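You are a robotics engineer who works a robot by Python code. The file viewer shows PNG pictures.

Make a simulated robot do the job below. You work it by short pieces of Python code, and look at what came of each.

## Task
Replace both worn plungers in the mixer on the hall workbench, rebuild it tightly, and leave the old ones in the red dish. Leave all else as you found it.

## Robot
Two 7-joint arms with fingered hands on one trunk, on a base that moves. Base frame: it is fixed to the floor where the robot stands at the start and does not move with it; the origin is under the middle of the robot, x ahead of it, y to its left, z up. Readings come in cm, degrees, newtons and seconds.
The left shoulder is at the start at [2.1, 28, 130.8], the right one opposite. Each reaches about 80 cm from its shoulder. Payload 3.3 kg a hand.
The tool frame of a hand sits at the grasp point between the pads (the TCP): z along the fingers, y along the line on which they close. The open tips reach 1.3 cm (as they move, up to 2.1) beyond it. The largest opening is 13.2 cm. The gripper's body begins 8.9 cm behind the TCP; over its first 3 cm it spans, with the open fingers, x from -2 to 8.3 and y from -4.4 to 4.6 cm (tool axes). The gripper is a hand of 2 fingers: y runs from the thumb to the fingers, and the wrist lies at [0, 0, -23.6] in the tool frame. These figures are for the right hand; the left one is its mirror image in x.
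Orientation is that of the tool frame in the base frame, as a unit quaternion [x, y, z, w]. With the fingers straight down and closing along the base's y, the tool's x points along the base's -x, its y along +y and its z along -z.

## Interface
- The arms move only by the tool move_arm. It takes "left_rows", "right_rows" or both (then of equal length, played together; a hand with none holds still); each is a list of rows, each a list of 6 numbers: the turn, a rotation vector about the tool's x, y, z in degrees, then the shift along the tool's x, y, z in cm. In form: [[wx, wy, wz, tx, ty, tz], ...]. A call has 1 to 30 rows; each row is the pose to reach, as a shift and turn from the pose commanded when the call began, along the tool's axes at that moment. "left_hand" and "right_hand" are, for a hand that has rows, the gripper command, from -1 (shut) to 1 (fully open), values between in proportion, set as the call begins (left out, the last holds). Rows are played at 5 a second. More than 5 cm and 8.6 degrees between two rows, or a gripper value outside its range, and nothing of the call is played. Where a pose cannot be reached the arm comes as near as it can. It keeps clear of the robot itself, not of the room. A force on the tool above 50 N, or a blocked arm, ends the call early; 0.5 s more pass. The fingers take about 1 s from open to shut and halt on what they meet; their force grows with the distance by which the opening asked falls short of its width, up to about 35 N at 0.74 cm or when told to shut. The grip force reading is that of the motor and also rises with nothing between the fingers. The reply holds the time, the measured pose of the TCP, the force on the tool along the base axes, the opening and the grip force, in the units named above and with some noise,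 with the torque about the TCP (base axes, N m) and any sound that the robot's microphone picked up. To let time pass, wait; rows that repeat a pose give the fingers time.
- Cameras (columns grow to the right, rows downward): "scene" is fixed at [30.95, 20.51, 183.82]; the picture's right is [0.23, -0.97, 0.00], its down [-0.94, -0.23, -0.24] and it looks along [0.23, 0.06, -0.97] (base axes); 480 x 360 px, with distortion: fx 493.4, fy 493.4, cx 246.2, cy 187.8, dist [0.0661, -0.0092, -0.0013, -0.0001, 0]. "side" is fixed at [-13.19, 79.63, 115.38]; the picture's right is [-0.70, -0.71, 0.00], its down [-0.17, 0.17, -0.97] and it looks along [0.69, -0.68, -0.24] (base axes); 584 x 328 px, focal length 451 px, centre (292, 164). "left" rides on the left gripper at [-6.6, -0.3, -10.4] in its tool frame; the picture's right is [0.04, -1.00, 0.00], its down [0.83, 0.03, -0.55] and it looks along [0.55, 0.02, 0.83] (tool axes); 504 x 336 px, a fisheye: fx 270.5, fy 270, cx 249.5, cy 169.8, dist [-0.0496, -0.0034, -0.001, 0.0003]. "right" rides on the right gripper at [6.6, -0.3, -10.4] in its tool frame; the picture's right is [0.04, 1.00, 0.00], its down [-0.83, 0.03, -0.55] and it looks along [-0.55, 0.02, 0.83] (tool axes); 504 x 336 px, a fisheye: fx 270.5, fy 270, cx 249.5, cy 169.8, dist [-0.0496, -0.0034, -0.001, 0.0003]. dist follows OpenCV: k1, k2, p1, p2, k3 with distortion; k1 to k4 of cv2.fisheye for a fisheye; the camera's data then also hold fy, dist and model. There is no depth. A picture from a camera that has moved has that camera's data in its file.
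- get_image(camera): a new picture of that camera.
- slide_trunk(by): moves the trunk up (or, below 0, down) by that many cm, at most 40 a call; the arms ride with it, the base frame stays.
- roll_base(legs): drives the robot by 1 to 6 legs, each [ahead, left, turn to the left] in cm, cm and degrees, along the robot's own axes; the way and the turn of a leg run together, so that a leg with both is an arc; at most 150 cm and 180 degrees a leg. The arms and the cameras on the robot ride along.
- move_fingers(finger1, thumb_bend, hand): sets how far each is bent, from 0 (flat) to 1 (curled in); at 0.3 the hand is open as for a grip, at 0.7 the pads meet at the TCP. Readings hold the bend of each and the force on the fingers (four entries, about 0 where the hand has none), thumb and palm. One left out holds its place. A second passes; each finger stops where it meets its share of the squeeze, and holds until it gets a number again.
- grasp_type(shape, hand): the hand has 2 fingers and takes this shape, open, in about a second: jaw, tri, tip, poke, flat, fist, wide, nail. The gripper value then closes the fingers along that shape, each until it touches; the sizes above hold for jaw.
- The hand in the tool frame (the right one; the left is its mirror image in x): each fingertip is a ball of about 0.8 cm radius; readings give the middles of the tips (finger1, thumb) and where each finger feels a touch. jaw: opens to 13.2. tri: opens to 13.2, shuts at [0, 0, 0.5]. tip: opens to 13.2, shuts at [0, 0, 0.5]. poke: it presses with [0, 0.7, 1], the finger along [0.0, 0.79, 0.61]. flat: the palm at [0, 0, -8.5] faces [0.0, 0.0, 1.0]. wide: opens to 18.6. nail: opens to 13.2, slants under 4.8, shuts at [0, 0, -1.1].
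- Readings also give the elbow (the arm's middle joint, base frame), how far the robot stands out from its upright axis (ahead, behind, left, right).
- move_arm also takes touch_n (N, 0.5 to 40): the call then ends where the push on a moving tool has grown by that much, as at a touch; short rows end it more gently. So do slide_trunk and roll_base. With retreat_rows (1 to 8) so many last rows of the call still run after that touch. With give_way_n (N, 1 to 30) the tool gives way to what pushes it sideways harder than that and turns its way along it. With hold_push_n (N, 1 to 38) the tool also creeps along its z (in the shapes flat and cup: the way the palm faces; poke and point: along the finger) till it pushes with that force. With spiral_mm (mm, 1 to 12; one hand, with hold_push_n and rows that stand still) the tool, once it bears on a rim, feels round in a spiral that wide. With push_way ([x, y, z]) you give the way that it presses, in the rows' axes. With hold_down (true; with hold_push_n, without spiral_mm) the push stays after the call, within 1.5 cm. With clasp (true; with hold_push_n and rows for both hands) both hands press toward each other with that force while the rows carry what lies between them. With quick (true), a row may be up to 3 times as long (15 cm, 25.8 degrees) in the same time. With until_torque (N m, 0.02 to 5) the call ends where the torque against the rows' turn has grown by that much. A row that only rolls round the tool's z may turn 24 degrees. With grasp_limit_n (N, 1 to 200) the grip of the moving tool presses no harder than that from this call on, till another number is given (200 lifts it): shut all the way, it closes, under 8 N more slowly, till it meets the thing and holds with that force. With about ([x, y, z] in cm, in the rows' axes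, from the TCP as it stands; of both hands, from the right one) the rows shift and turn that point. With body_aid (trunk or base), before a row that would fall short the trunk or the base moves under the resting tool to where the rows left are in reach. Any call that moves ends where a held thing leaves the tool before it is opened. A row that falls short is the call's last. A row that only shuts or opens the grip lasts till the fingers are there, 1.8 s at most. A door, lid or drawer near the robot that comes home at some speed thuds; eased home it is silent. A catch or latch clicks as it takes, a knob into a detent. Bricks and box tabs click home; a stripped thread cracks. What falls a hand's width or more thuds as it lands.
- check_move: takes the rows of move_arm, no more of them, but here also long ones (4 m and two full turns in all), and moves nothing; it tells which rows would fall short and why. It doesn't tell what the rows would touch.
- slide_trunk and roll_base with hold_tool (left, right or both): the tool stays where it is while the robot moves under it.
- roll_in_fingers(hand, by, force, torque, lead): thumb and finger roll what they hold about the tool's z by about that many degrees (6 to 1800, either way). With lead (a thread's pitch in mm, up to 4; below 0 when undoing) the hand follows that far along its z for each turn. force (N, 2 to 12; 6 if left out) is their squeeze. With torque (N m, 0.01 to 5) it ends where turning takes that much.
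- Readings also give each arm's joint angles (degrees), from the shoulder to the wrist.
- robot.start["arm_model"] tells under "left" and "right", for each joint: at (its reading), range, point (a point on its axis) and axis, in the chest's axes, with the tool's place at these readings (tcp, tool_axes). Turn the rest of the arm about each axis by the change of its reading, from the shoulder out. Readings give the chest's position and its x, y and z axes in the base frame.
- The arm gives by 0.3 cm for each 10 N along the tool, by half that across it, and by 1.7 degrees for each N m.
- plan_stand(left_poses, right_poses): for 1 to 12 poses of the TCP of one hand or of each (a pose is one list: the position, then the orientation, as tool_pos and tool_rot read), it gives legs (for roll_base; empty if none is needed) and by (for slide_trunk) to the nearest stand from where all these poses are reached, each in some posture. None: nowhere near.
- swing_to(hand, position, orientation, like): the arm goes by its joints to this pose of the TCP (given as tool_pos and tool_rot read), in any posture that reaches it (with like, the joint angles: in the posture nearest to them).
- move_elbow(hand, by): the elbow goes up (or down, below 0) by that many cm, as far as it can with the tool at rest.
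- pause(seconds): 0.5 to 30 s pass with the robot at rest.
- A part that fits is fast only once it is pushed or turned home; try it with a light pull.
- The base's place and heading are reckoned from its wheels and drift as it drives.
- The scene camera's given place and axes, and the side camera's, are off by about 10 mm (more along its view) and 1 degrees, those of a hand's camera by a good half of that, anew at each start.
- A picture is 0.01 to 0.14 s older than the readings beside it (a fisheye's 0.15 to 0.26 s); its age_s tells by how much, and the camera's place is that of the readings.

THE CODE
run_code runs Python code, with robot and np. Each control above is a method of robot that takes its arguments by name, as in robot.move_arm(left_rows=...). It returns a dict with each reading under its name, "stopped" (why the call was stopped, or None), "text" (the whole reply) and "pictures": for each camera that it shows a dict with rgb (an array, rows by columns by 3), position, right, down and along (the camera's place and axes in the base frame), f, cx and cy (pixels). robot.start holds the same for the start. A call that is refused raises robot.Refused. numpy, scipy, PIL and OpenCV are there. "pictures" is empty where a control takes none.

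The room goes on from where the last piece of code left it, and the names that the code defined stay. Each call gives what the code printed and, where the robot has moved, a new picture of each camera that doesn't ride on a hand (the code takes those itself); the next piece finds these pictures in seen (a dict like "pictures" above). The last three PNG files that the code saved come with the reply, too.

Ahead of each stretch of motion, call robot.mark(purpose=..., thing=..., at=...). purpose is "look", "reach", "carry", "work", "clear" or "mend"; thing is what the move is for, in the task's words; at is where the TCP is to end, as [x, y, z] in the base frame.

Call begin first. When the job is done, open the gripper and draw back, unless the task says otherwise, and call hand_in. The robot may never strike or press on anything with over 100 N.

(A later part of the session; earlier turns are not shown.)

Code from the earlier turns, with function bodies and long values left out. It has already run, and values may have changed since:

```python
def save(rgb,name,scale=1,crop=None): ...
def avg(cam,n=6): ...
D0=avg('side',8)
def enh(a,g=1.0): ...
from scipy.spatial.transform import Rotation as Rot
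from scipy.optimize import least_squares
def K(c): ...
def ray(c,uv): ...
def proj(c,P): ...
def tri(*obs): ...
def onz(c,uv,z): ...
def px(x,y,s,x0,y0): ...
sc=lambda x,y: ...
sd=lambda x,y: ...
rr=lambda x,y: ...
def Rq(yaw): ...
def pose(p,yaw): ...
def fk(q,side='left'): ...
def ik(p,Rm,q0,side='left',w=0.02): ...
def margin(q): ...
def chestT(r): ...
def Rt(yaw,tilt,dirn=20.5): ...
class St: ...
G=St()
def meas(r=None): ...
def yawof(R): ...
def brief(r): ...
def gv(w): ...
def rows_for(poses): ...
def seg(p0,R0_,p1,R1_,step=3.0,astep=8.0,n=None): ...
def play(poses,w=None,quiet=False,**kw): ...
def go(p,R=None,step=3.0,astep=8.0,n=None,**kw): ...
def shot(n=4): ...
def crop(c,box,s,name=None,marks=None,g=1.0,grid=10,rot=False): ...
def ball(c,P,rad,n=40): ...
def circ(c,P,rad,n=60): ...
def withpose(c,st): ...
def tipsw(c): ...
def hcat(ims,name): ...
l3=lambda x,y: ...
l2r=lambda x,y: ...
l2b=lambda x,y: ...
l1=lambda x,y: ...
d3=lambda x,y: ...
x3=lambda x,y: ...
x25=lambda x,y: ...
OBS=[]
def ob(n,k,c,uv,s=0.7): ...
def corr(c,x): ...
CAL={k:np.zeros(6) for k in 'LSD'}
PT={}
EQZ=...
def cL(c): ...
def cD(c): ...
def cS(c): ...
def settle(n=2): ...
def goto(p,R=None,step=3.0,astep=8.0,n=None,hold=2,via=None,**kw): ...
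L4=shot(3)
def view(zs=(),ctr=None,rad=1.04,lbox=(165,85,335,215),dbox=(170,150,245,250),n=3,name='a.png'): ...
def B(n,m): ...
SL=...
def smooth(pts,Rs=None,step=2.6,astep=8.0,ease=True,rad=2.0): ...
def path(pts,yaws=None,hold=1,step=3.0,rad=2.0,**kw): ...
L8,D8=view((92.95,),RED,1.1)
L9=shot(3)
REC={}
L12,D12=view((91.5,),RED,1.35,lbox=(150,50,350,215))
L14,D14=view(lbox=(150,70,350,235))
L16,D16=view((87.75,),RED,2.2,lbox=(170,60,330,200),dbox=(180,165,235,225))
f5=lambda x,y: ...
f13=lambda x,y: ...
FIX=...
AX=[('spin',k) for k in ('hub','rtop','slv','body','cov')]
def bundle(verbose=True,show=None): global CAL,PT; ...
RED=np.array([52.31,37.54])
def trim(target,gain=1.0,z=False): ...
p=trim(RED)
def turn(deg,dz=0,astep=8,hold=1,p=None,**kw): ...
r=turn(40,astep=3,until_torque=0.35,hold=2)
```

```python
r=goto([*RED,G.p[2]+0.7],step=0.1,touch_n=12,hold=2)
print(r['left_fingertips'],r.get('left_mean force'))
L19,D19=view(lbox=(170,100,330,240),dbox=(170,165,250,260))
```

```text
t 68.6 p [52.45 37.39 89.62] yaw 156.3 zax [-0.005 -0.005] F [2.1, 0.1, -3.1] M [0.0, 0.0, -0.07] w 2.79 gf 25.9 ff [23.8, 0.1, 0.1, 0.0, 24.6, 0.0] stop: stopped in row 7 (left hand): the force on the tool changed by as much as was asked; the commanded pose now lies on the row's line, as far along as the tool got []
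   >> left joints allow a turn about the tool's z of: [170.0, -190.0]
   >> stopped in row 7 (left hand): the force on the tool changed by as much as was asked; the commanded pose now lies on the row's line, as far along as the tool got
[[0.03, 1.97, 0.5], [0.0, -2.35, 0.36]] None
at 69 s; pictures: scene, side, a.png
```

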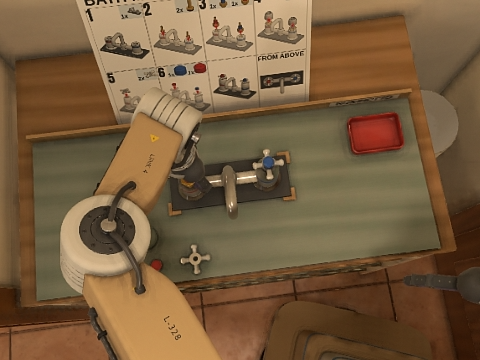

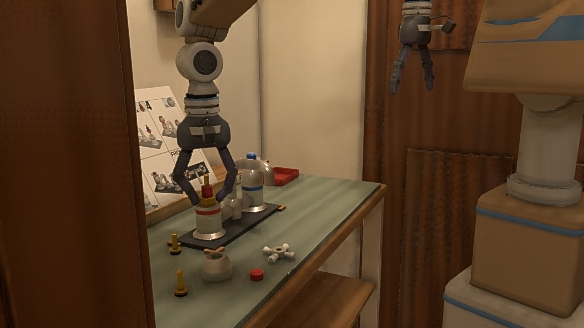

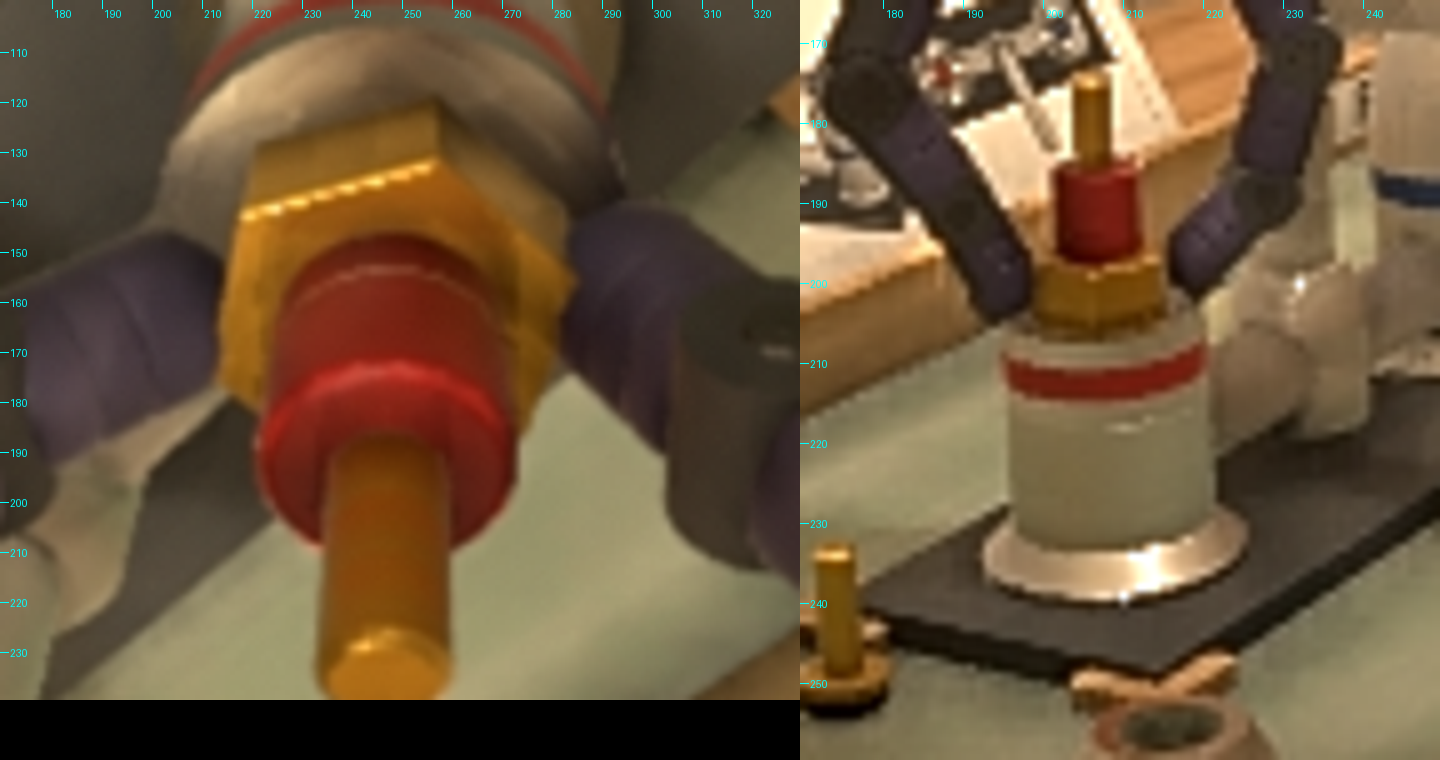

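```python
r=turn(45,astep=4,until_torque=0.8,hold=1,p=[52.36,37.48,89.5],w=0,grasp_limit_n=200)
print(r['left_fingertips'],r.get('left_mean force'))
L20,D20=view(lbox=(170,100,330,240),dbox=(180,165,235,225))
```

```text
t 71.2 p [52.35 37.54 89.48] yaw 201.4 zax [-0.002 -0.009] F [5.5, -1.2, 0.9] M [-0.08, -0.07, -0.06] w 2.82 gf 35.1 ff [36.8, 0.0, 0.0, 0.0, 33.0, 0.0] stop: None []
   >> left joints allow a turn about the tool's z of: [220.0, -150.0]
[[0.0, 2.08, 0.39], [-0.03, -2.23, 0.41]] None
at 71 s; pictures: scene, side, a.png
```

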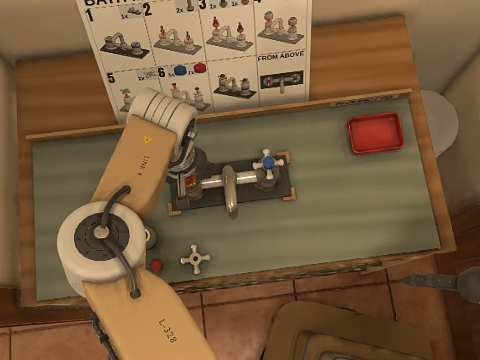

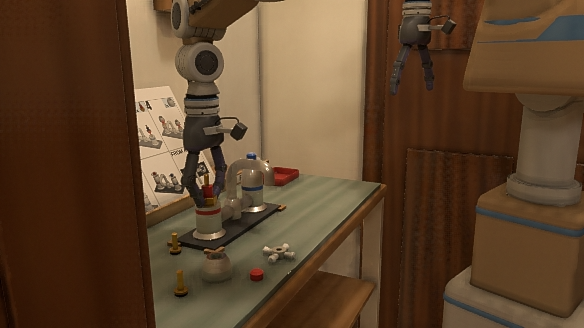

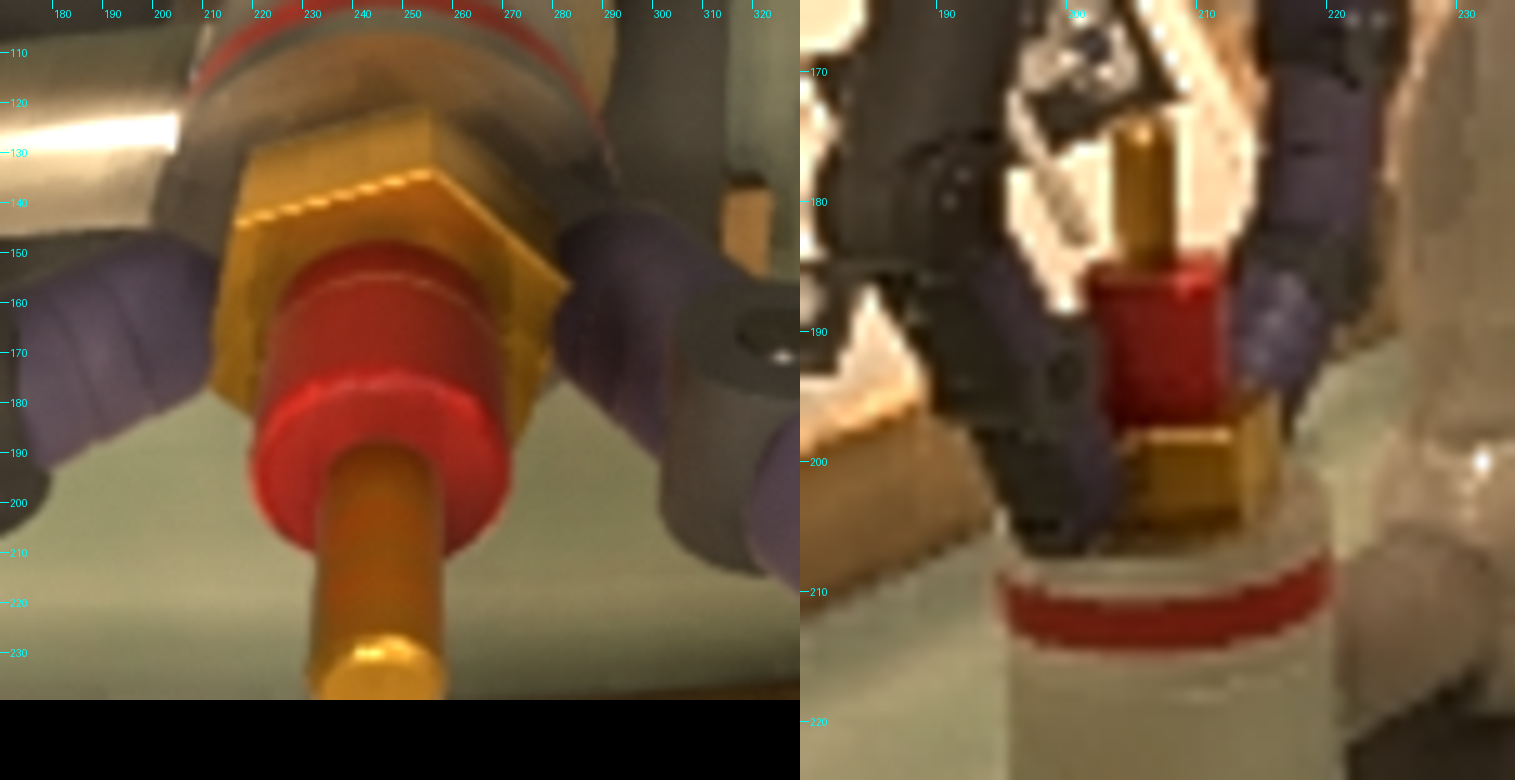

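```python
r=turn(135,dz=0.15,astep=10,until_torque=0.4,hold=2,p=[52.39,37.49,89.5])
print(r['left_fingertips'],r.get('left_mean force'))
L21,D21=view(lbox=(170,100,330,240),dbox=(180,165,235,225))
```

```text
t 74.5 p [52.27 37.55 89.59] yaw 336.5 zax [-0.002 -0.002] F [-0.7, 0.7, 2.3] M [0.07, -0.02, -0.05] w 2.86 gf 35.1 ff [34.9, 0.0, 0.1, 0.0, 34.6, 0.0] stop: None []
   >> left joints allow a turn about the tool's z of: [350.0, -10.0]
[[0.0, 2.08, 0.39], [-0.03, -2.23, 0.41]] [-0.7, 0.9, 2.52]
at 75 s; pictures: scene, side, a.png
```

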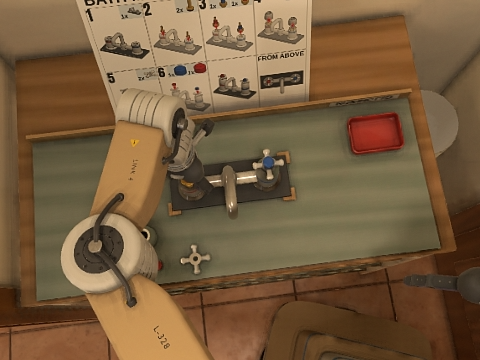

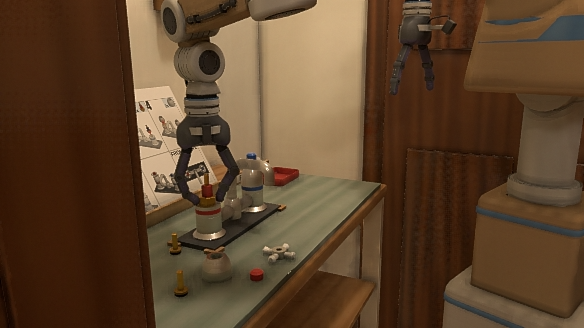

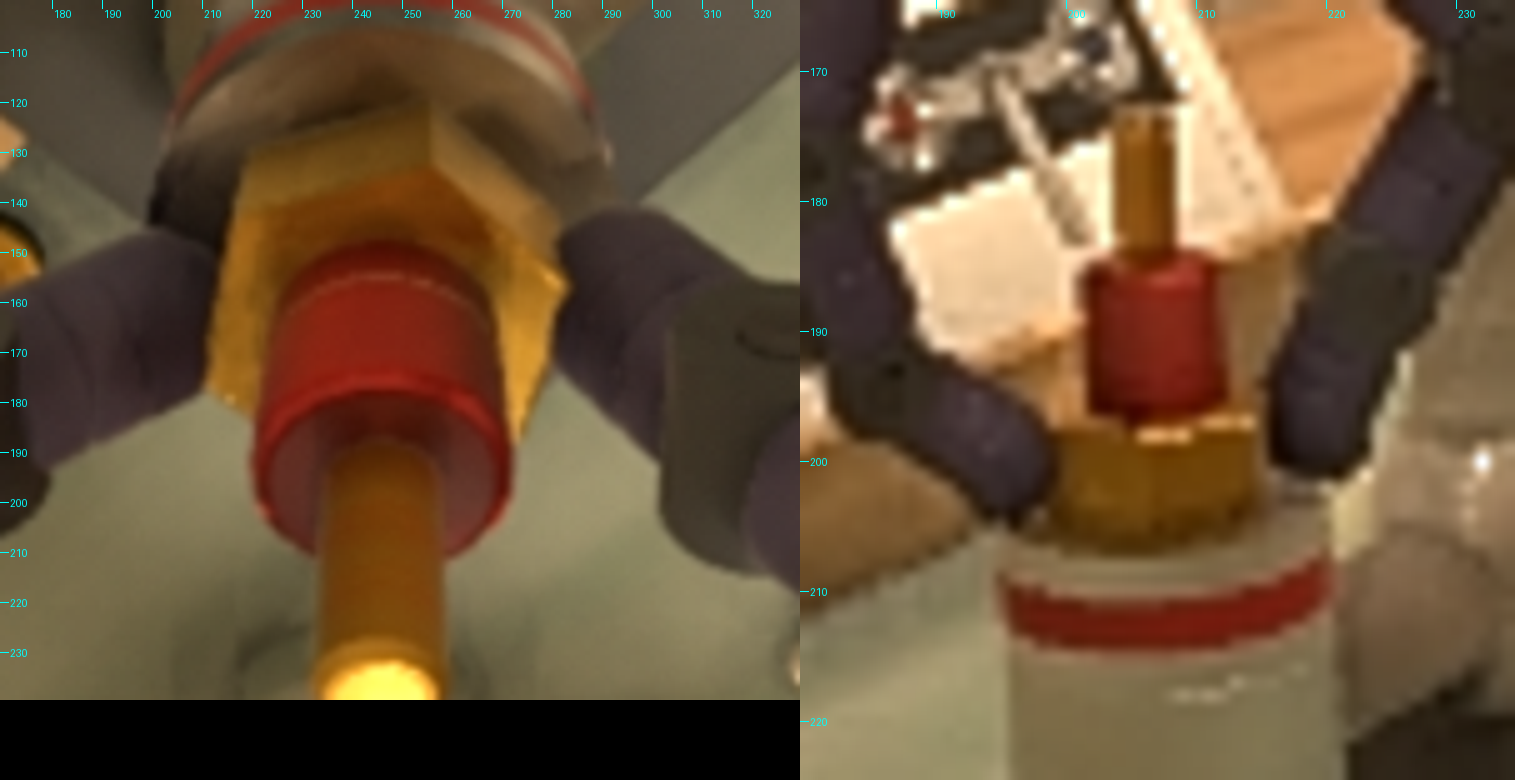

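```python
r=goto(G.p+[0,0,0.8],step=0.15,touch_n=6,hold=1)
print(r['left_fingertips'],r.get('left_mean force'))
L22,D22=view(lbox=(170,100,330,240),dbox=(180,165,235,225))
```

```text
t 75.9 p [52.27 37.56 89.64] yaw 336.3 zax [-0.002 -0.002] F [-0.8, -1.0, -2.2] M [0.09, -0.03, -0.04] w 2.85 gf 34.6 ff [33.9, 0.0, 0.1, 0.0, 34.7, 0.1] stop: stopped in row 5 (left hand): the force on the tool changed by as much as was asked; the commanded pose now lies on the row's line, as far along as the tool got []
   >> left joints allow a turn about the tool's z of: [350.0, -10.0]
   >> stopped in row 5 (left hand): the force on the tool changed by as much as was asked; the commanded pose now lies on the row's line, as far along as the tool got
[[0.0, 2.08, 0.39], [-0.03, -2.23, 0.41]] None
at 76 s; pictures: scene, side, a.png
```

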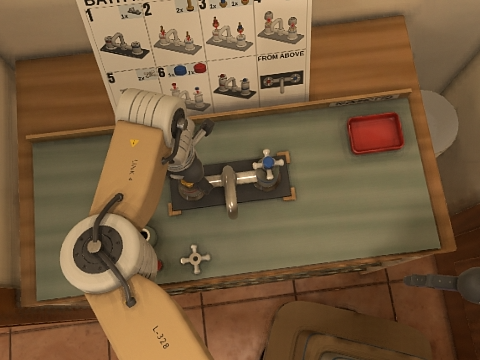

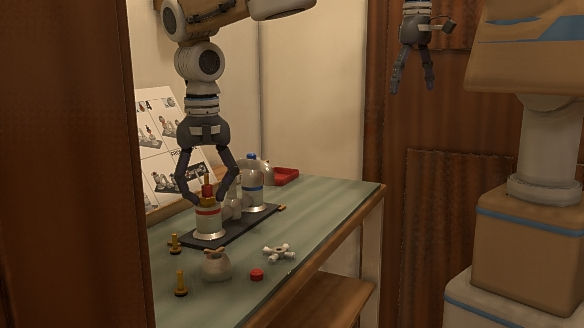

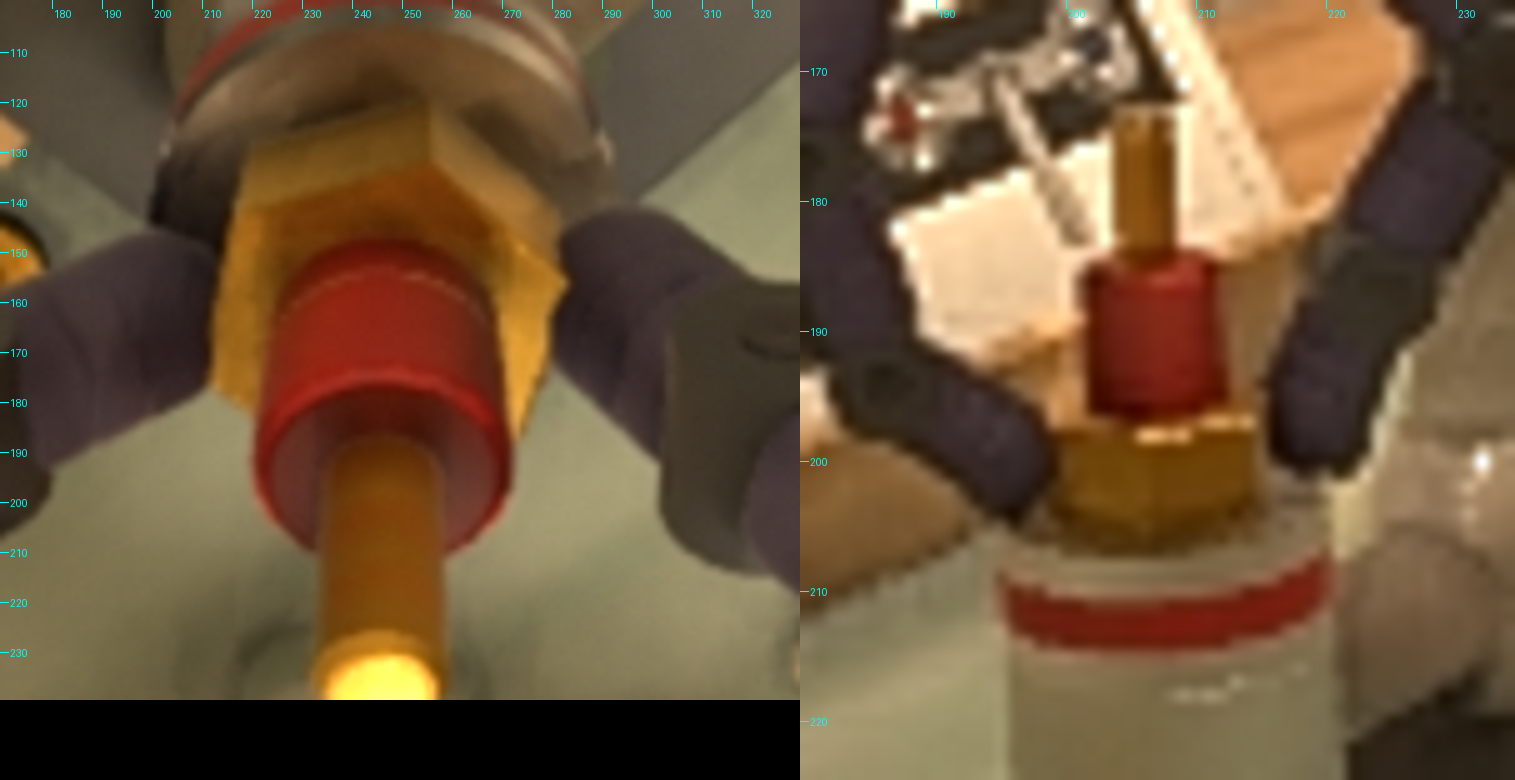

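```python
def openw(w,n=1): return play(settle(n),w=w,quiet=True)
def close(lim,n=1,p=None,quiet=False): return play([(G.p if p is None else np.array(p),G.R)]*n,w=0,grasp_limit_n=lim,quiet=quiet)
r=openw(4.3);brief(r)
r=turn(-300,astep=22,p=[52.34,37.53,89.62],hold=1)
r=close(30,p=trim(RED))
print(r['left_fingertips'])
L23,D23=view(lbox=(170,100,330,240),dbox=(180,165,235,225),name='b.png')
```

```text
t 76.9 p [52.39 37.31 89.67] yaw 336.3 zax [-0.003 -0.004] F [0.4, 0.5, -0.4] M [0.01, -0.01, -0.03] w 4.49 gf 0.0 ff [0.1, 0.0, 0.0, 0.0, 0.0, 0.0] stop: None []
   >> left joints allow a turn about the tool's z of: [350.0, -10.0]
t 80.4 p [52.42 37.44 89.62] yaw 36.4 zax [-0.003 -0.009] F [0.5, 0.0, -0.3] M [0.03, 0.01, 0.02] w 4.49 gf 0.1 ff [0.0, 0.1, 0.1, 0.0, 0.0, 0.0] stop: None []
   >> left joints allow a turn about the tool's z of: [50.0, -310.0]
t 81.0 p [52.19 37.69 89.56] yaw 36.5 zax [-0.001 -0.009] F [1.0, -1.0, 0.5] M [0.01, 0.0, 0.02] w 3.54 gf 0.1 ff [0.0, 0.1, 0.0, 0.0, 1.0, 0.0] stop: None []
   >> left joints allow a turn about the tool's z of: [50.0, -310.0]
[[-0.04, 2.49, 0.54], [0.03, -2.49, 0.4]]
at 81 s; pictures: scene, side, b.png
```

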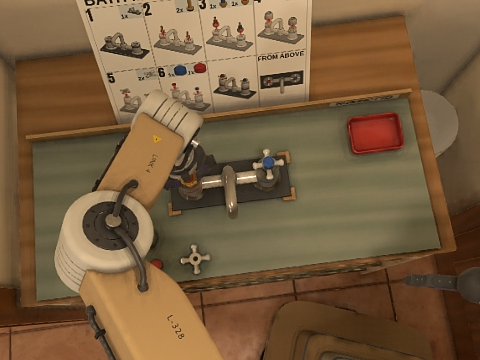

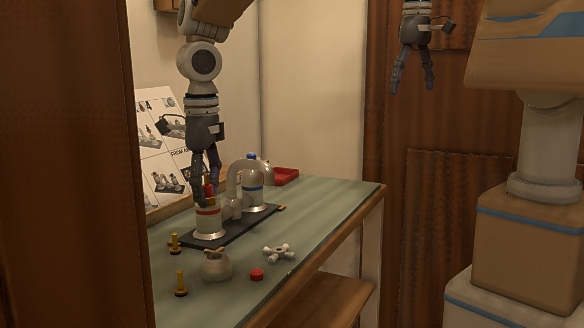

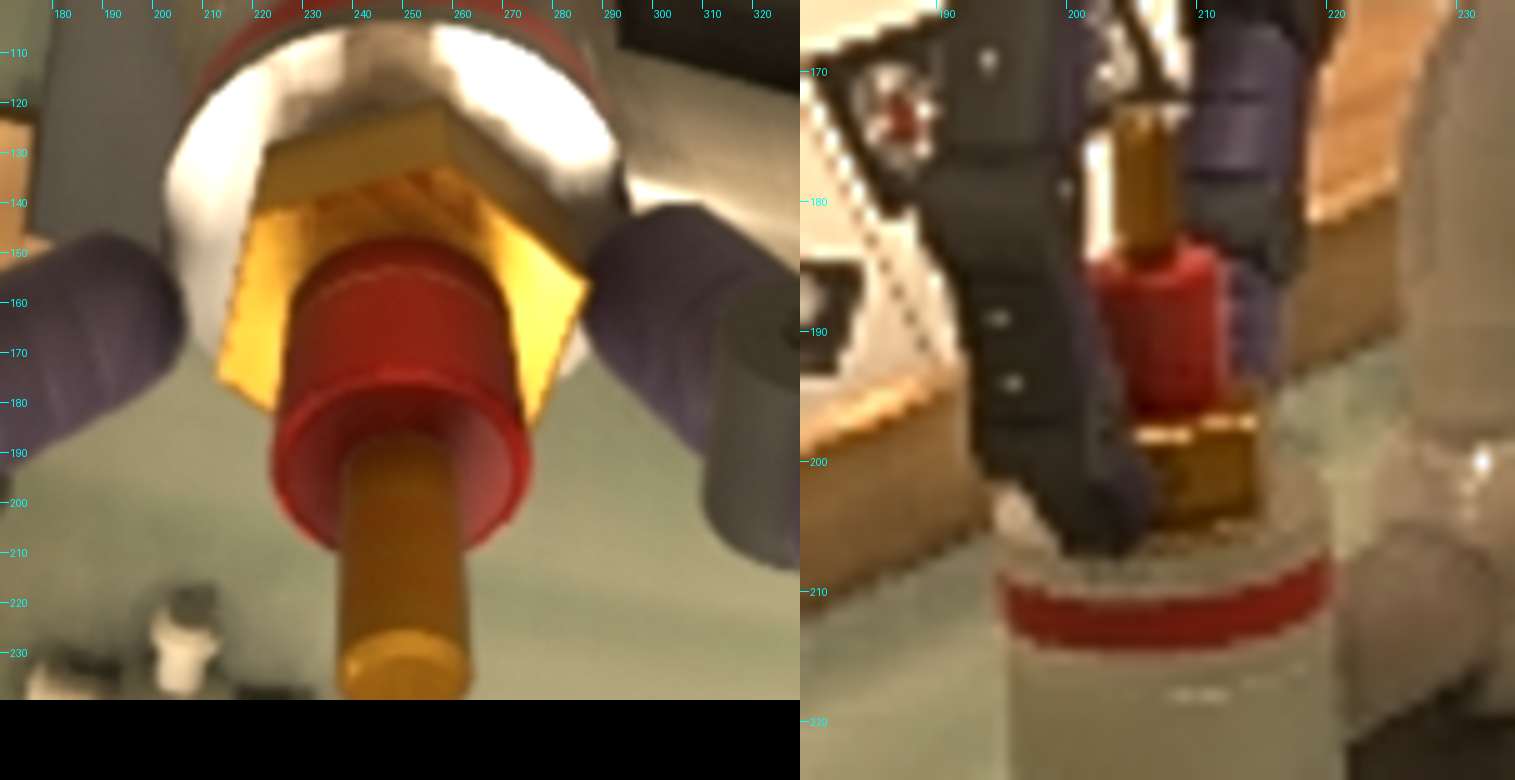

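```python
r=close(30,n=3,p=[52.32,37.54,89.62])
r=turn(300,dz=0.27,astep=15,until_torque=0.5,hold=2)
print(r.get('left_mean force'))
if not r['stopped']:
    r=goto(G.p+[0,0,0.8],step=0.15,touch_n=6,hold=1)
L24,D24=view(lbox=(170,100,330,240),dbox=(180,165,235,225))
```

```text
t 82.1 p [52.3  37.43 89.55] yaw 36.5 zax [-0.002 -0.007] F [-0.7, 2.0, -0.3] M [0.0, 0.01, -0.01] w 3.06 gf 30.2 ff [27.9, 0.1, 0.0, 0.0, 26.3, 0.0] stop: None []
   >> left joints allow a turn about the tool's z of: [50.0, -310.0]
t 86.7 p [52.32 37.46 89.86] yaw 336.9 zax [-0.005 -0.003] F [-0.4, 2.7, -3.0] M [0.05, -0.04, -0.03] w 3.0 gf 30.5 ff [28.6, 0.0, 0.0, 0.0, 25.8, 0.0] stop: None []
   >> left joints allow a turn about the tool's z of: [350.0, -10.0]
[-0.42, 2.52, -3.16]
t 88.0 p [52.3  37.47 89.85] yaw 336.9 zax [-0.003 -0.004] F [2.8, 2.0, -2.6] M [0.04, -0.01, -0.04] w 2.99 gf 29.4 ff [28.6, 0.1, 0.0, 0.0, 25.9, 0.1] stop: stopped in row 4 (left hand): the force on the tool changed by as much as was asked; the commanded pose now lies on the row's line, as far along as the tool got []
   >> left joints allow a turn about the tool's z of: [350.0, -10.0]
   >> stopped in row 4 (left hand): the force on the tool changed by as much as was asked; the commanded pose now lies on the row's line, as far along as the tool got
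at 88 s; pictures: scene, side, a.png
```

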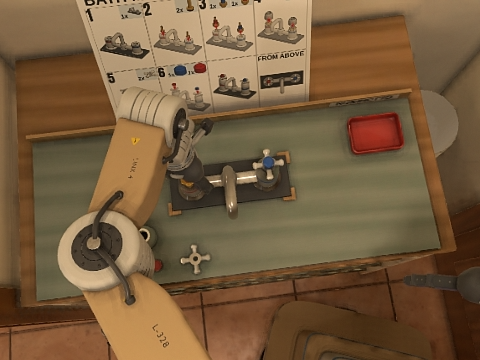

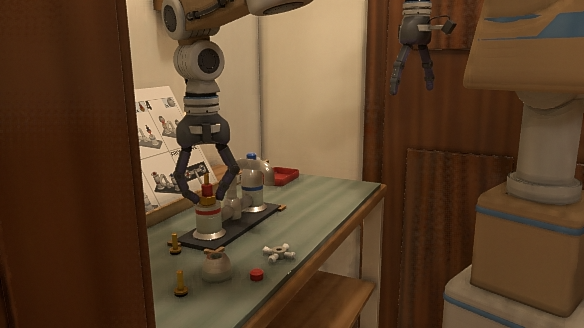

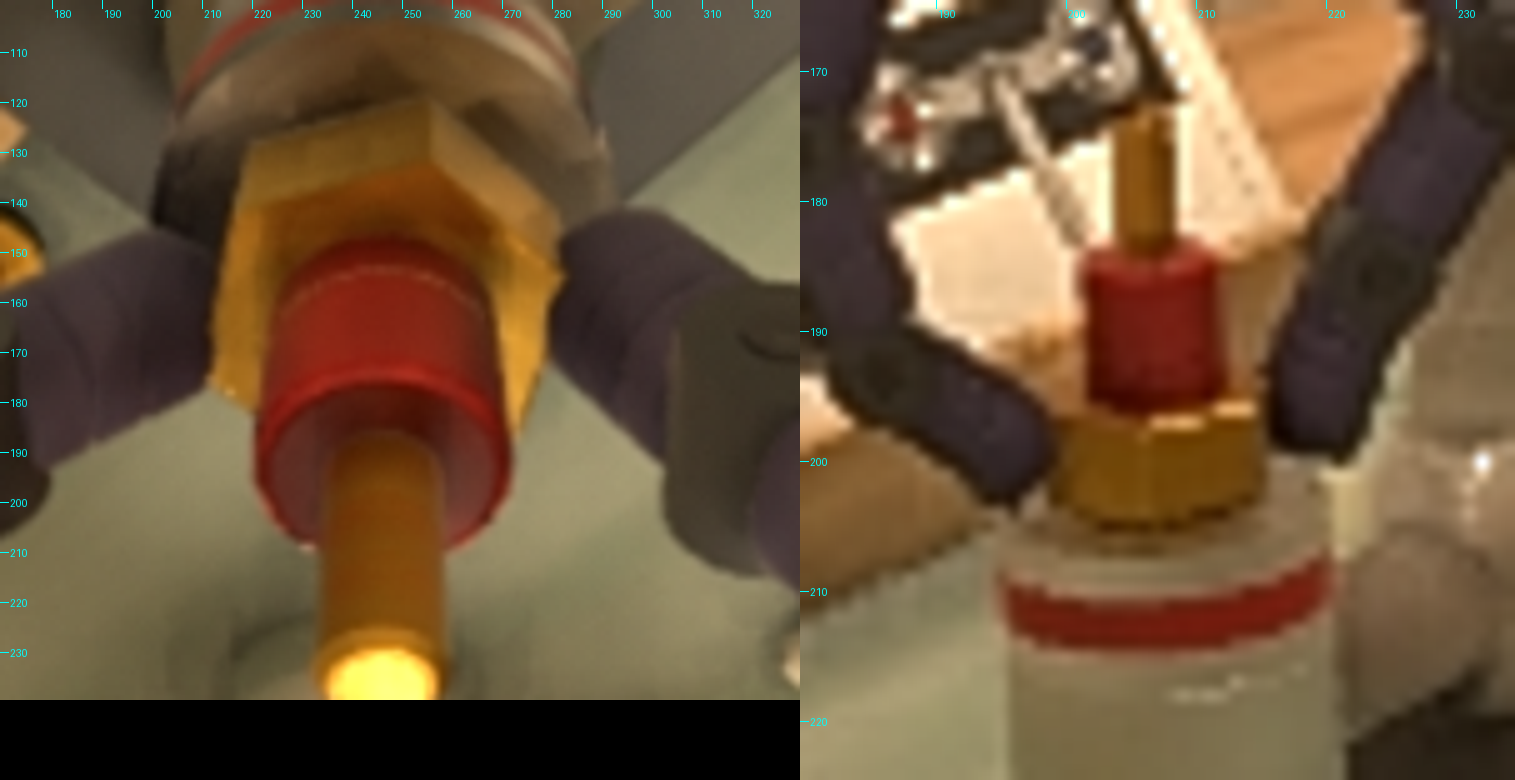

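```python
def stroke_out(ctr,z,back,fwd,pitch=0.22,extra=0.14,lim=26):
    openw(4.3)
    turn(-back,astep=23,p=[*ctr,z],hold=0,quiet=True)
    close(lim,n=5,quiet=True)
    r=turn(fwd,dz=pitch*fwd/360+extra,astep=17,until_torque=0.5,hold=3)
    print('mean F',r.get('left_mean force'))
    return r
r=stroke_out([52.32,37.52],89.78,340,340)
L25,D25=view(lbox=(170,100,330,240),dbox=(180,165,235,225))
```

```text
t 99.8 p [52.39 37.6  90.02] yaw 336.9 zax [-0.004 -0.009] F [-1.1, -3.4, -8.4] M [0.04, -0.04, -0.02] w 2.69 gf 26.4 ff [22.7, 0.0, 0.1, 0.1, 25.6, 0.0] stop: None []
   >> left joints allow a turn about the tool's z of: [350.0, -10.0]
mean F [-0.33, -3.14, -8.76]
at 100 s; pictures: scene, side, a.png
```

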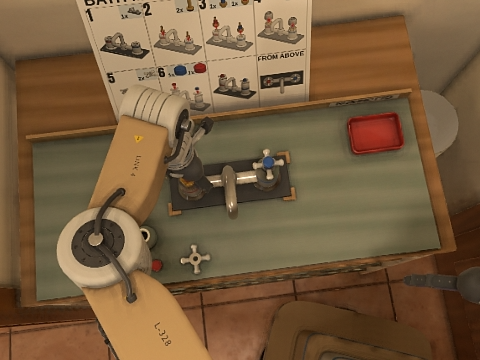

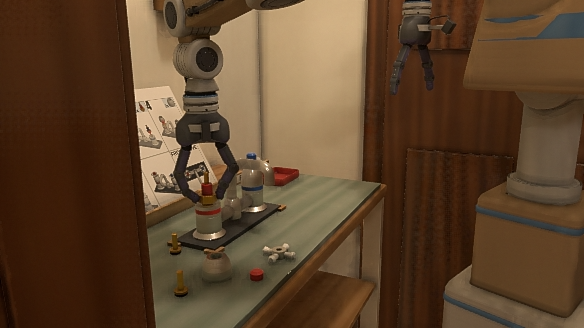

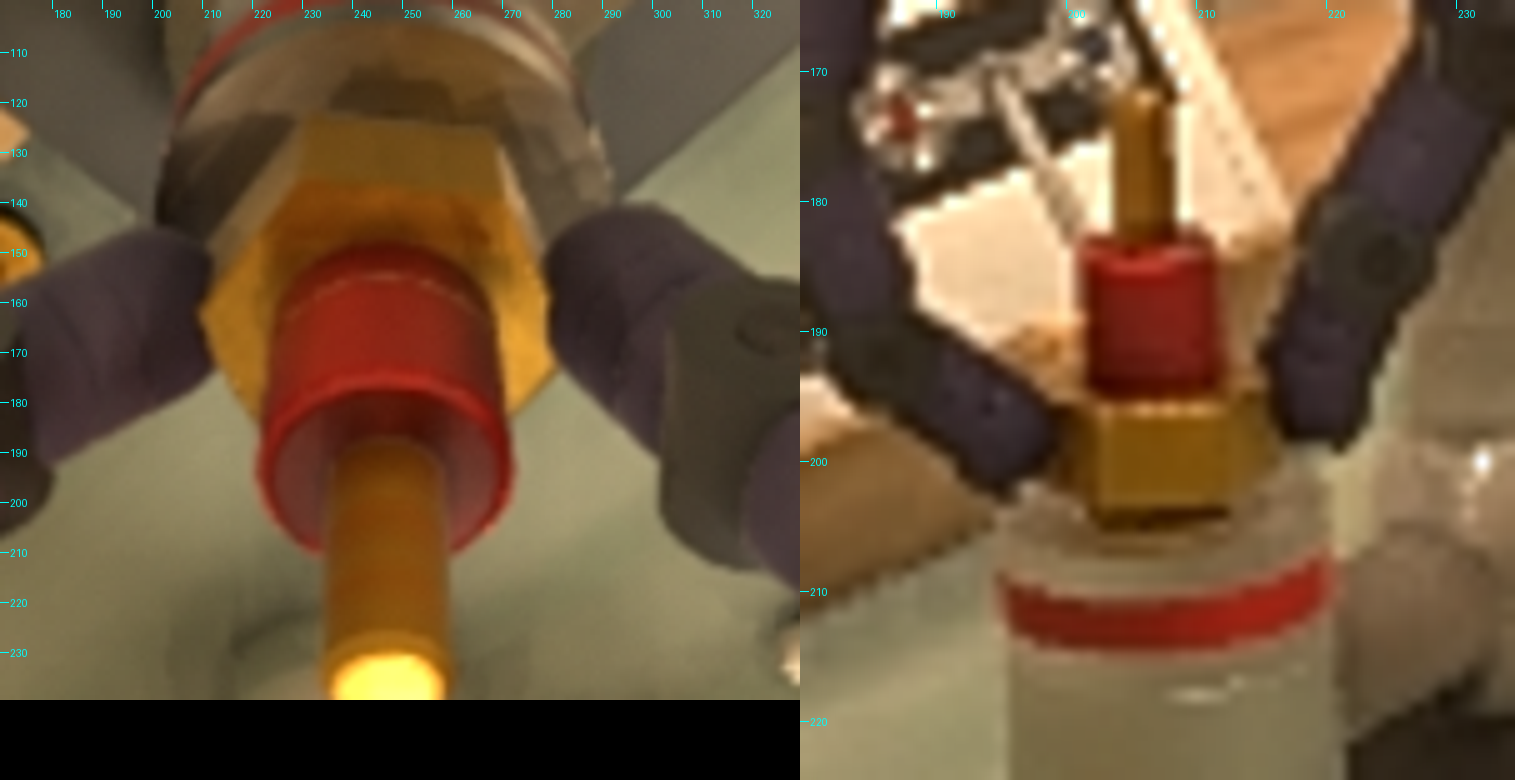

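```python
r=stroke_out([52.32,37.52],89.98,300,300,pitch=0.2,extra=0.08)
L26,D26=view(lbox=(170,100,330,240),dbox=(180,165,235,225))
```

```text
t 111.5 p [52.43 37.65 90.49] yaw 336.7 zax [-0.004 -0.009] F [-0.6, -0.7, -0.3] M [-0.01, 0.03, -0.01] w 2.79 gf 26.3 ff [25.0, 0.0, 0.1, 0.0, 25.4, 0.0] stop: None []
   >> left joints allow a turn about the tool's z of: [350.0, -10.0]
mean F [-0.21, -0.55, -1.02]
at 112 s; pictures: scene, side, a.png
```

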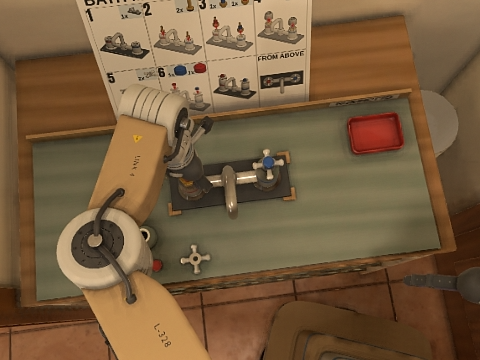

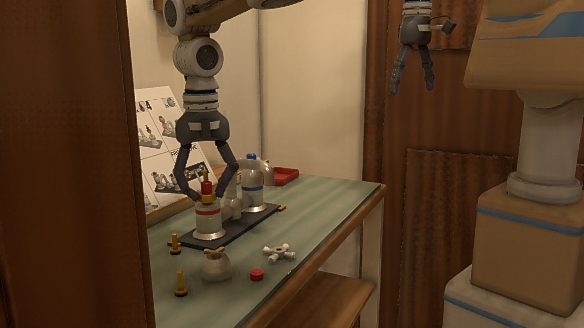

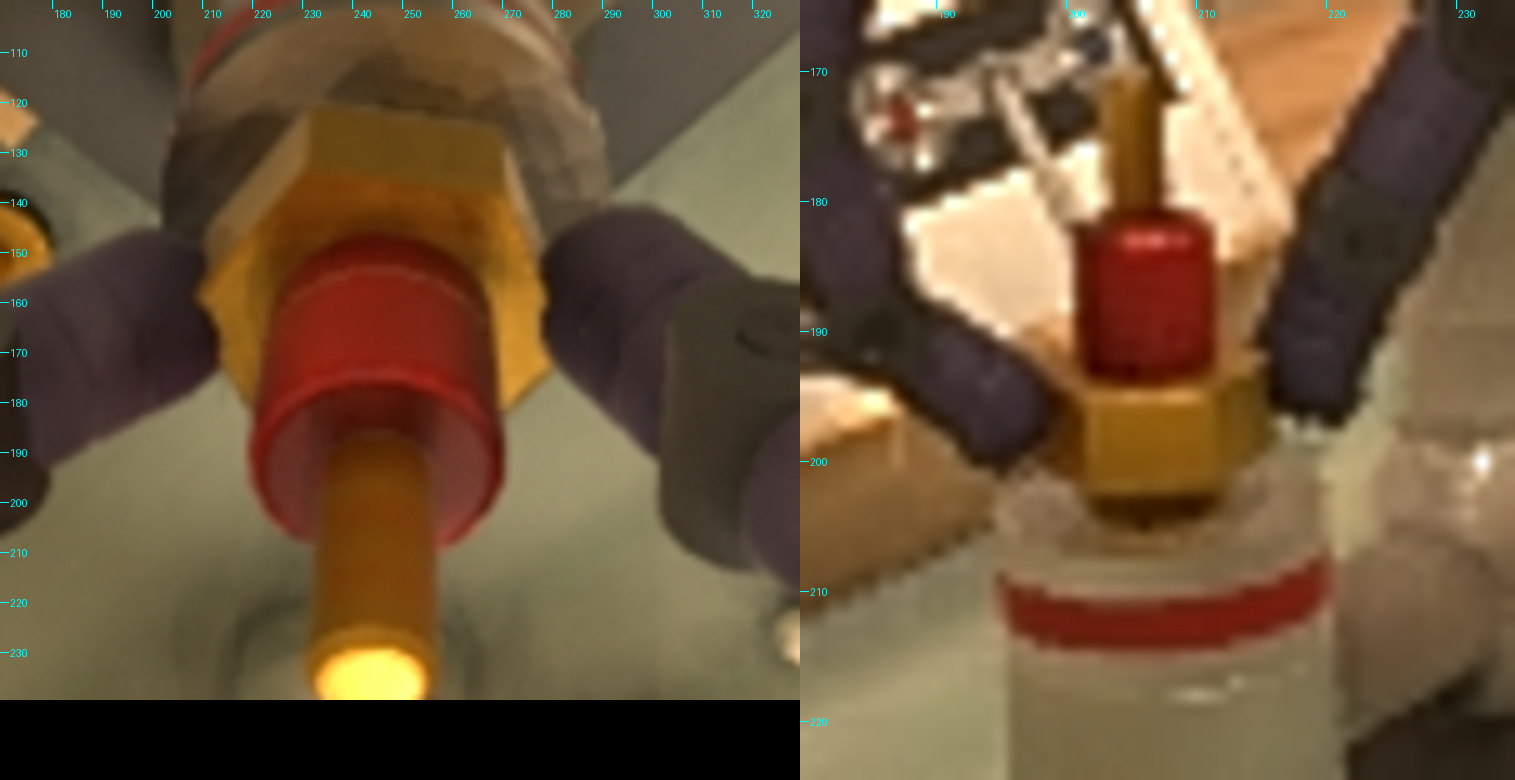

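```python
robot.mark(purpose='carry',thing='red valve head',at=[*SL['rhead'],83.8])
r=goto([52.30,37.50,94.5],step=0.7,touch_n=5,hold=2)
print(r.get('left_mean force'))
L27,D27=view(lbox=(170,80,330,240),dbox=(175,140,240,225))
```

```text
t 114.4 p [52.3  37.59 94.5 ] yaw 336.5 zax [-0.004 -0.007] F [-0.5, 0.4, -1.1] M [-0.01, -0.01, 0.0] w 2.82 gf 25.8 ff [25.6, 0.1, 0.1, 0.0, 25.4, 0.0] stop: None []
   >> left joints allow a turn about the tool's z of: [350.0, 0.0]
[0.0, -0.1, -1.35]
at 114 s; pictures: scene, side, a.png
```

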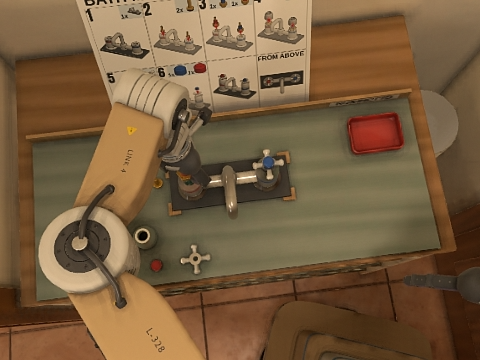

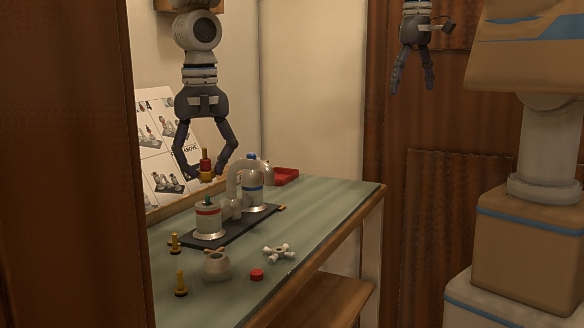

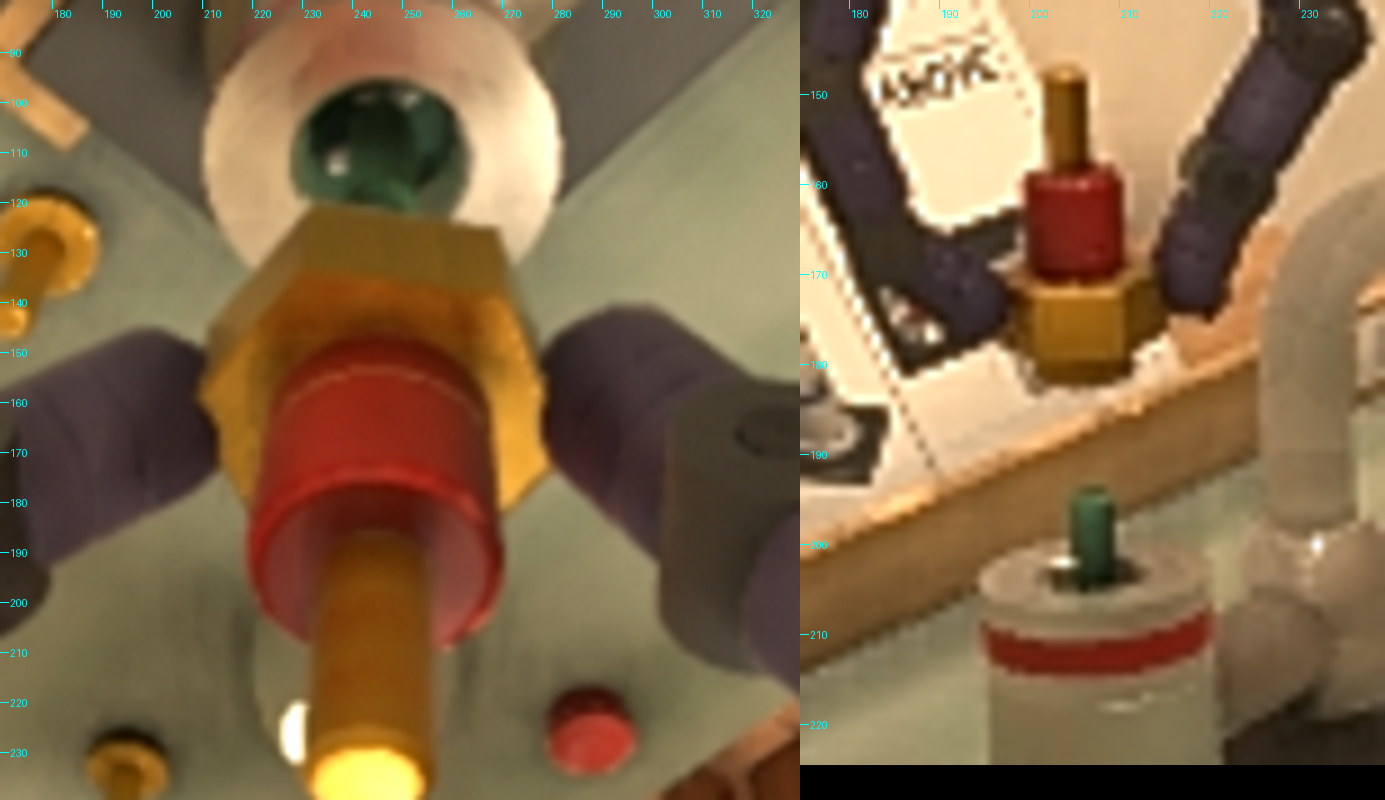

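```python
s=SL['rhead']
r=path([[*(s*.5+RED*.5),94.6],[*s,91.5],[*s,84.4]],[305,275,246.5],hold=1)
r=goto([*s,83.0],step=0.2,hold=0,touch_n=1.5)
REC['rhead']=meas()[0]
L28,D28=view(lbox=(170,80,330,240),dbox=(200,200,280,285))
```

```text
t 118.0 p [42.66 37.12 84.44] yaw 246.2 zax [-0.005 -0.008] F [0.7, -1.1, -1.3] M [0.02, 0.02, -0.02] w 2.83 gf 25.7 ff [25.3, 0.1, 0.0, 0.1, 25.2, 0.0] stop: None []
   >> left joints allow a turn about the tool's z of: [260.0, -90.0]
t 120.0 p [42.62 37.15 83.49] yaw 246.2 zax [-0.005 -0.008] F [-0.5, 0.3, 0.4] M [-0.03, 0.0, 0.03] w 2.83 gf 26.5 ff [25.3, 0.0, 0.0, 0.0, 26.0, 0.0] stop: stopped in row 7 (left hand): the force on the tool changed by as much as was asked; the commanded pose now lies on the row's line, as far along as the tool got []
   >> left joints allow a turn about the tool's z of: [260.0, -90.0]
   >> stopped in row 7 (left hand): the force on the tool changed by as much as was asked; the commanded pose now lies on the row's line, as far along as the tool got
at 120 s; pictures: scene, side, a.png
```

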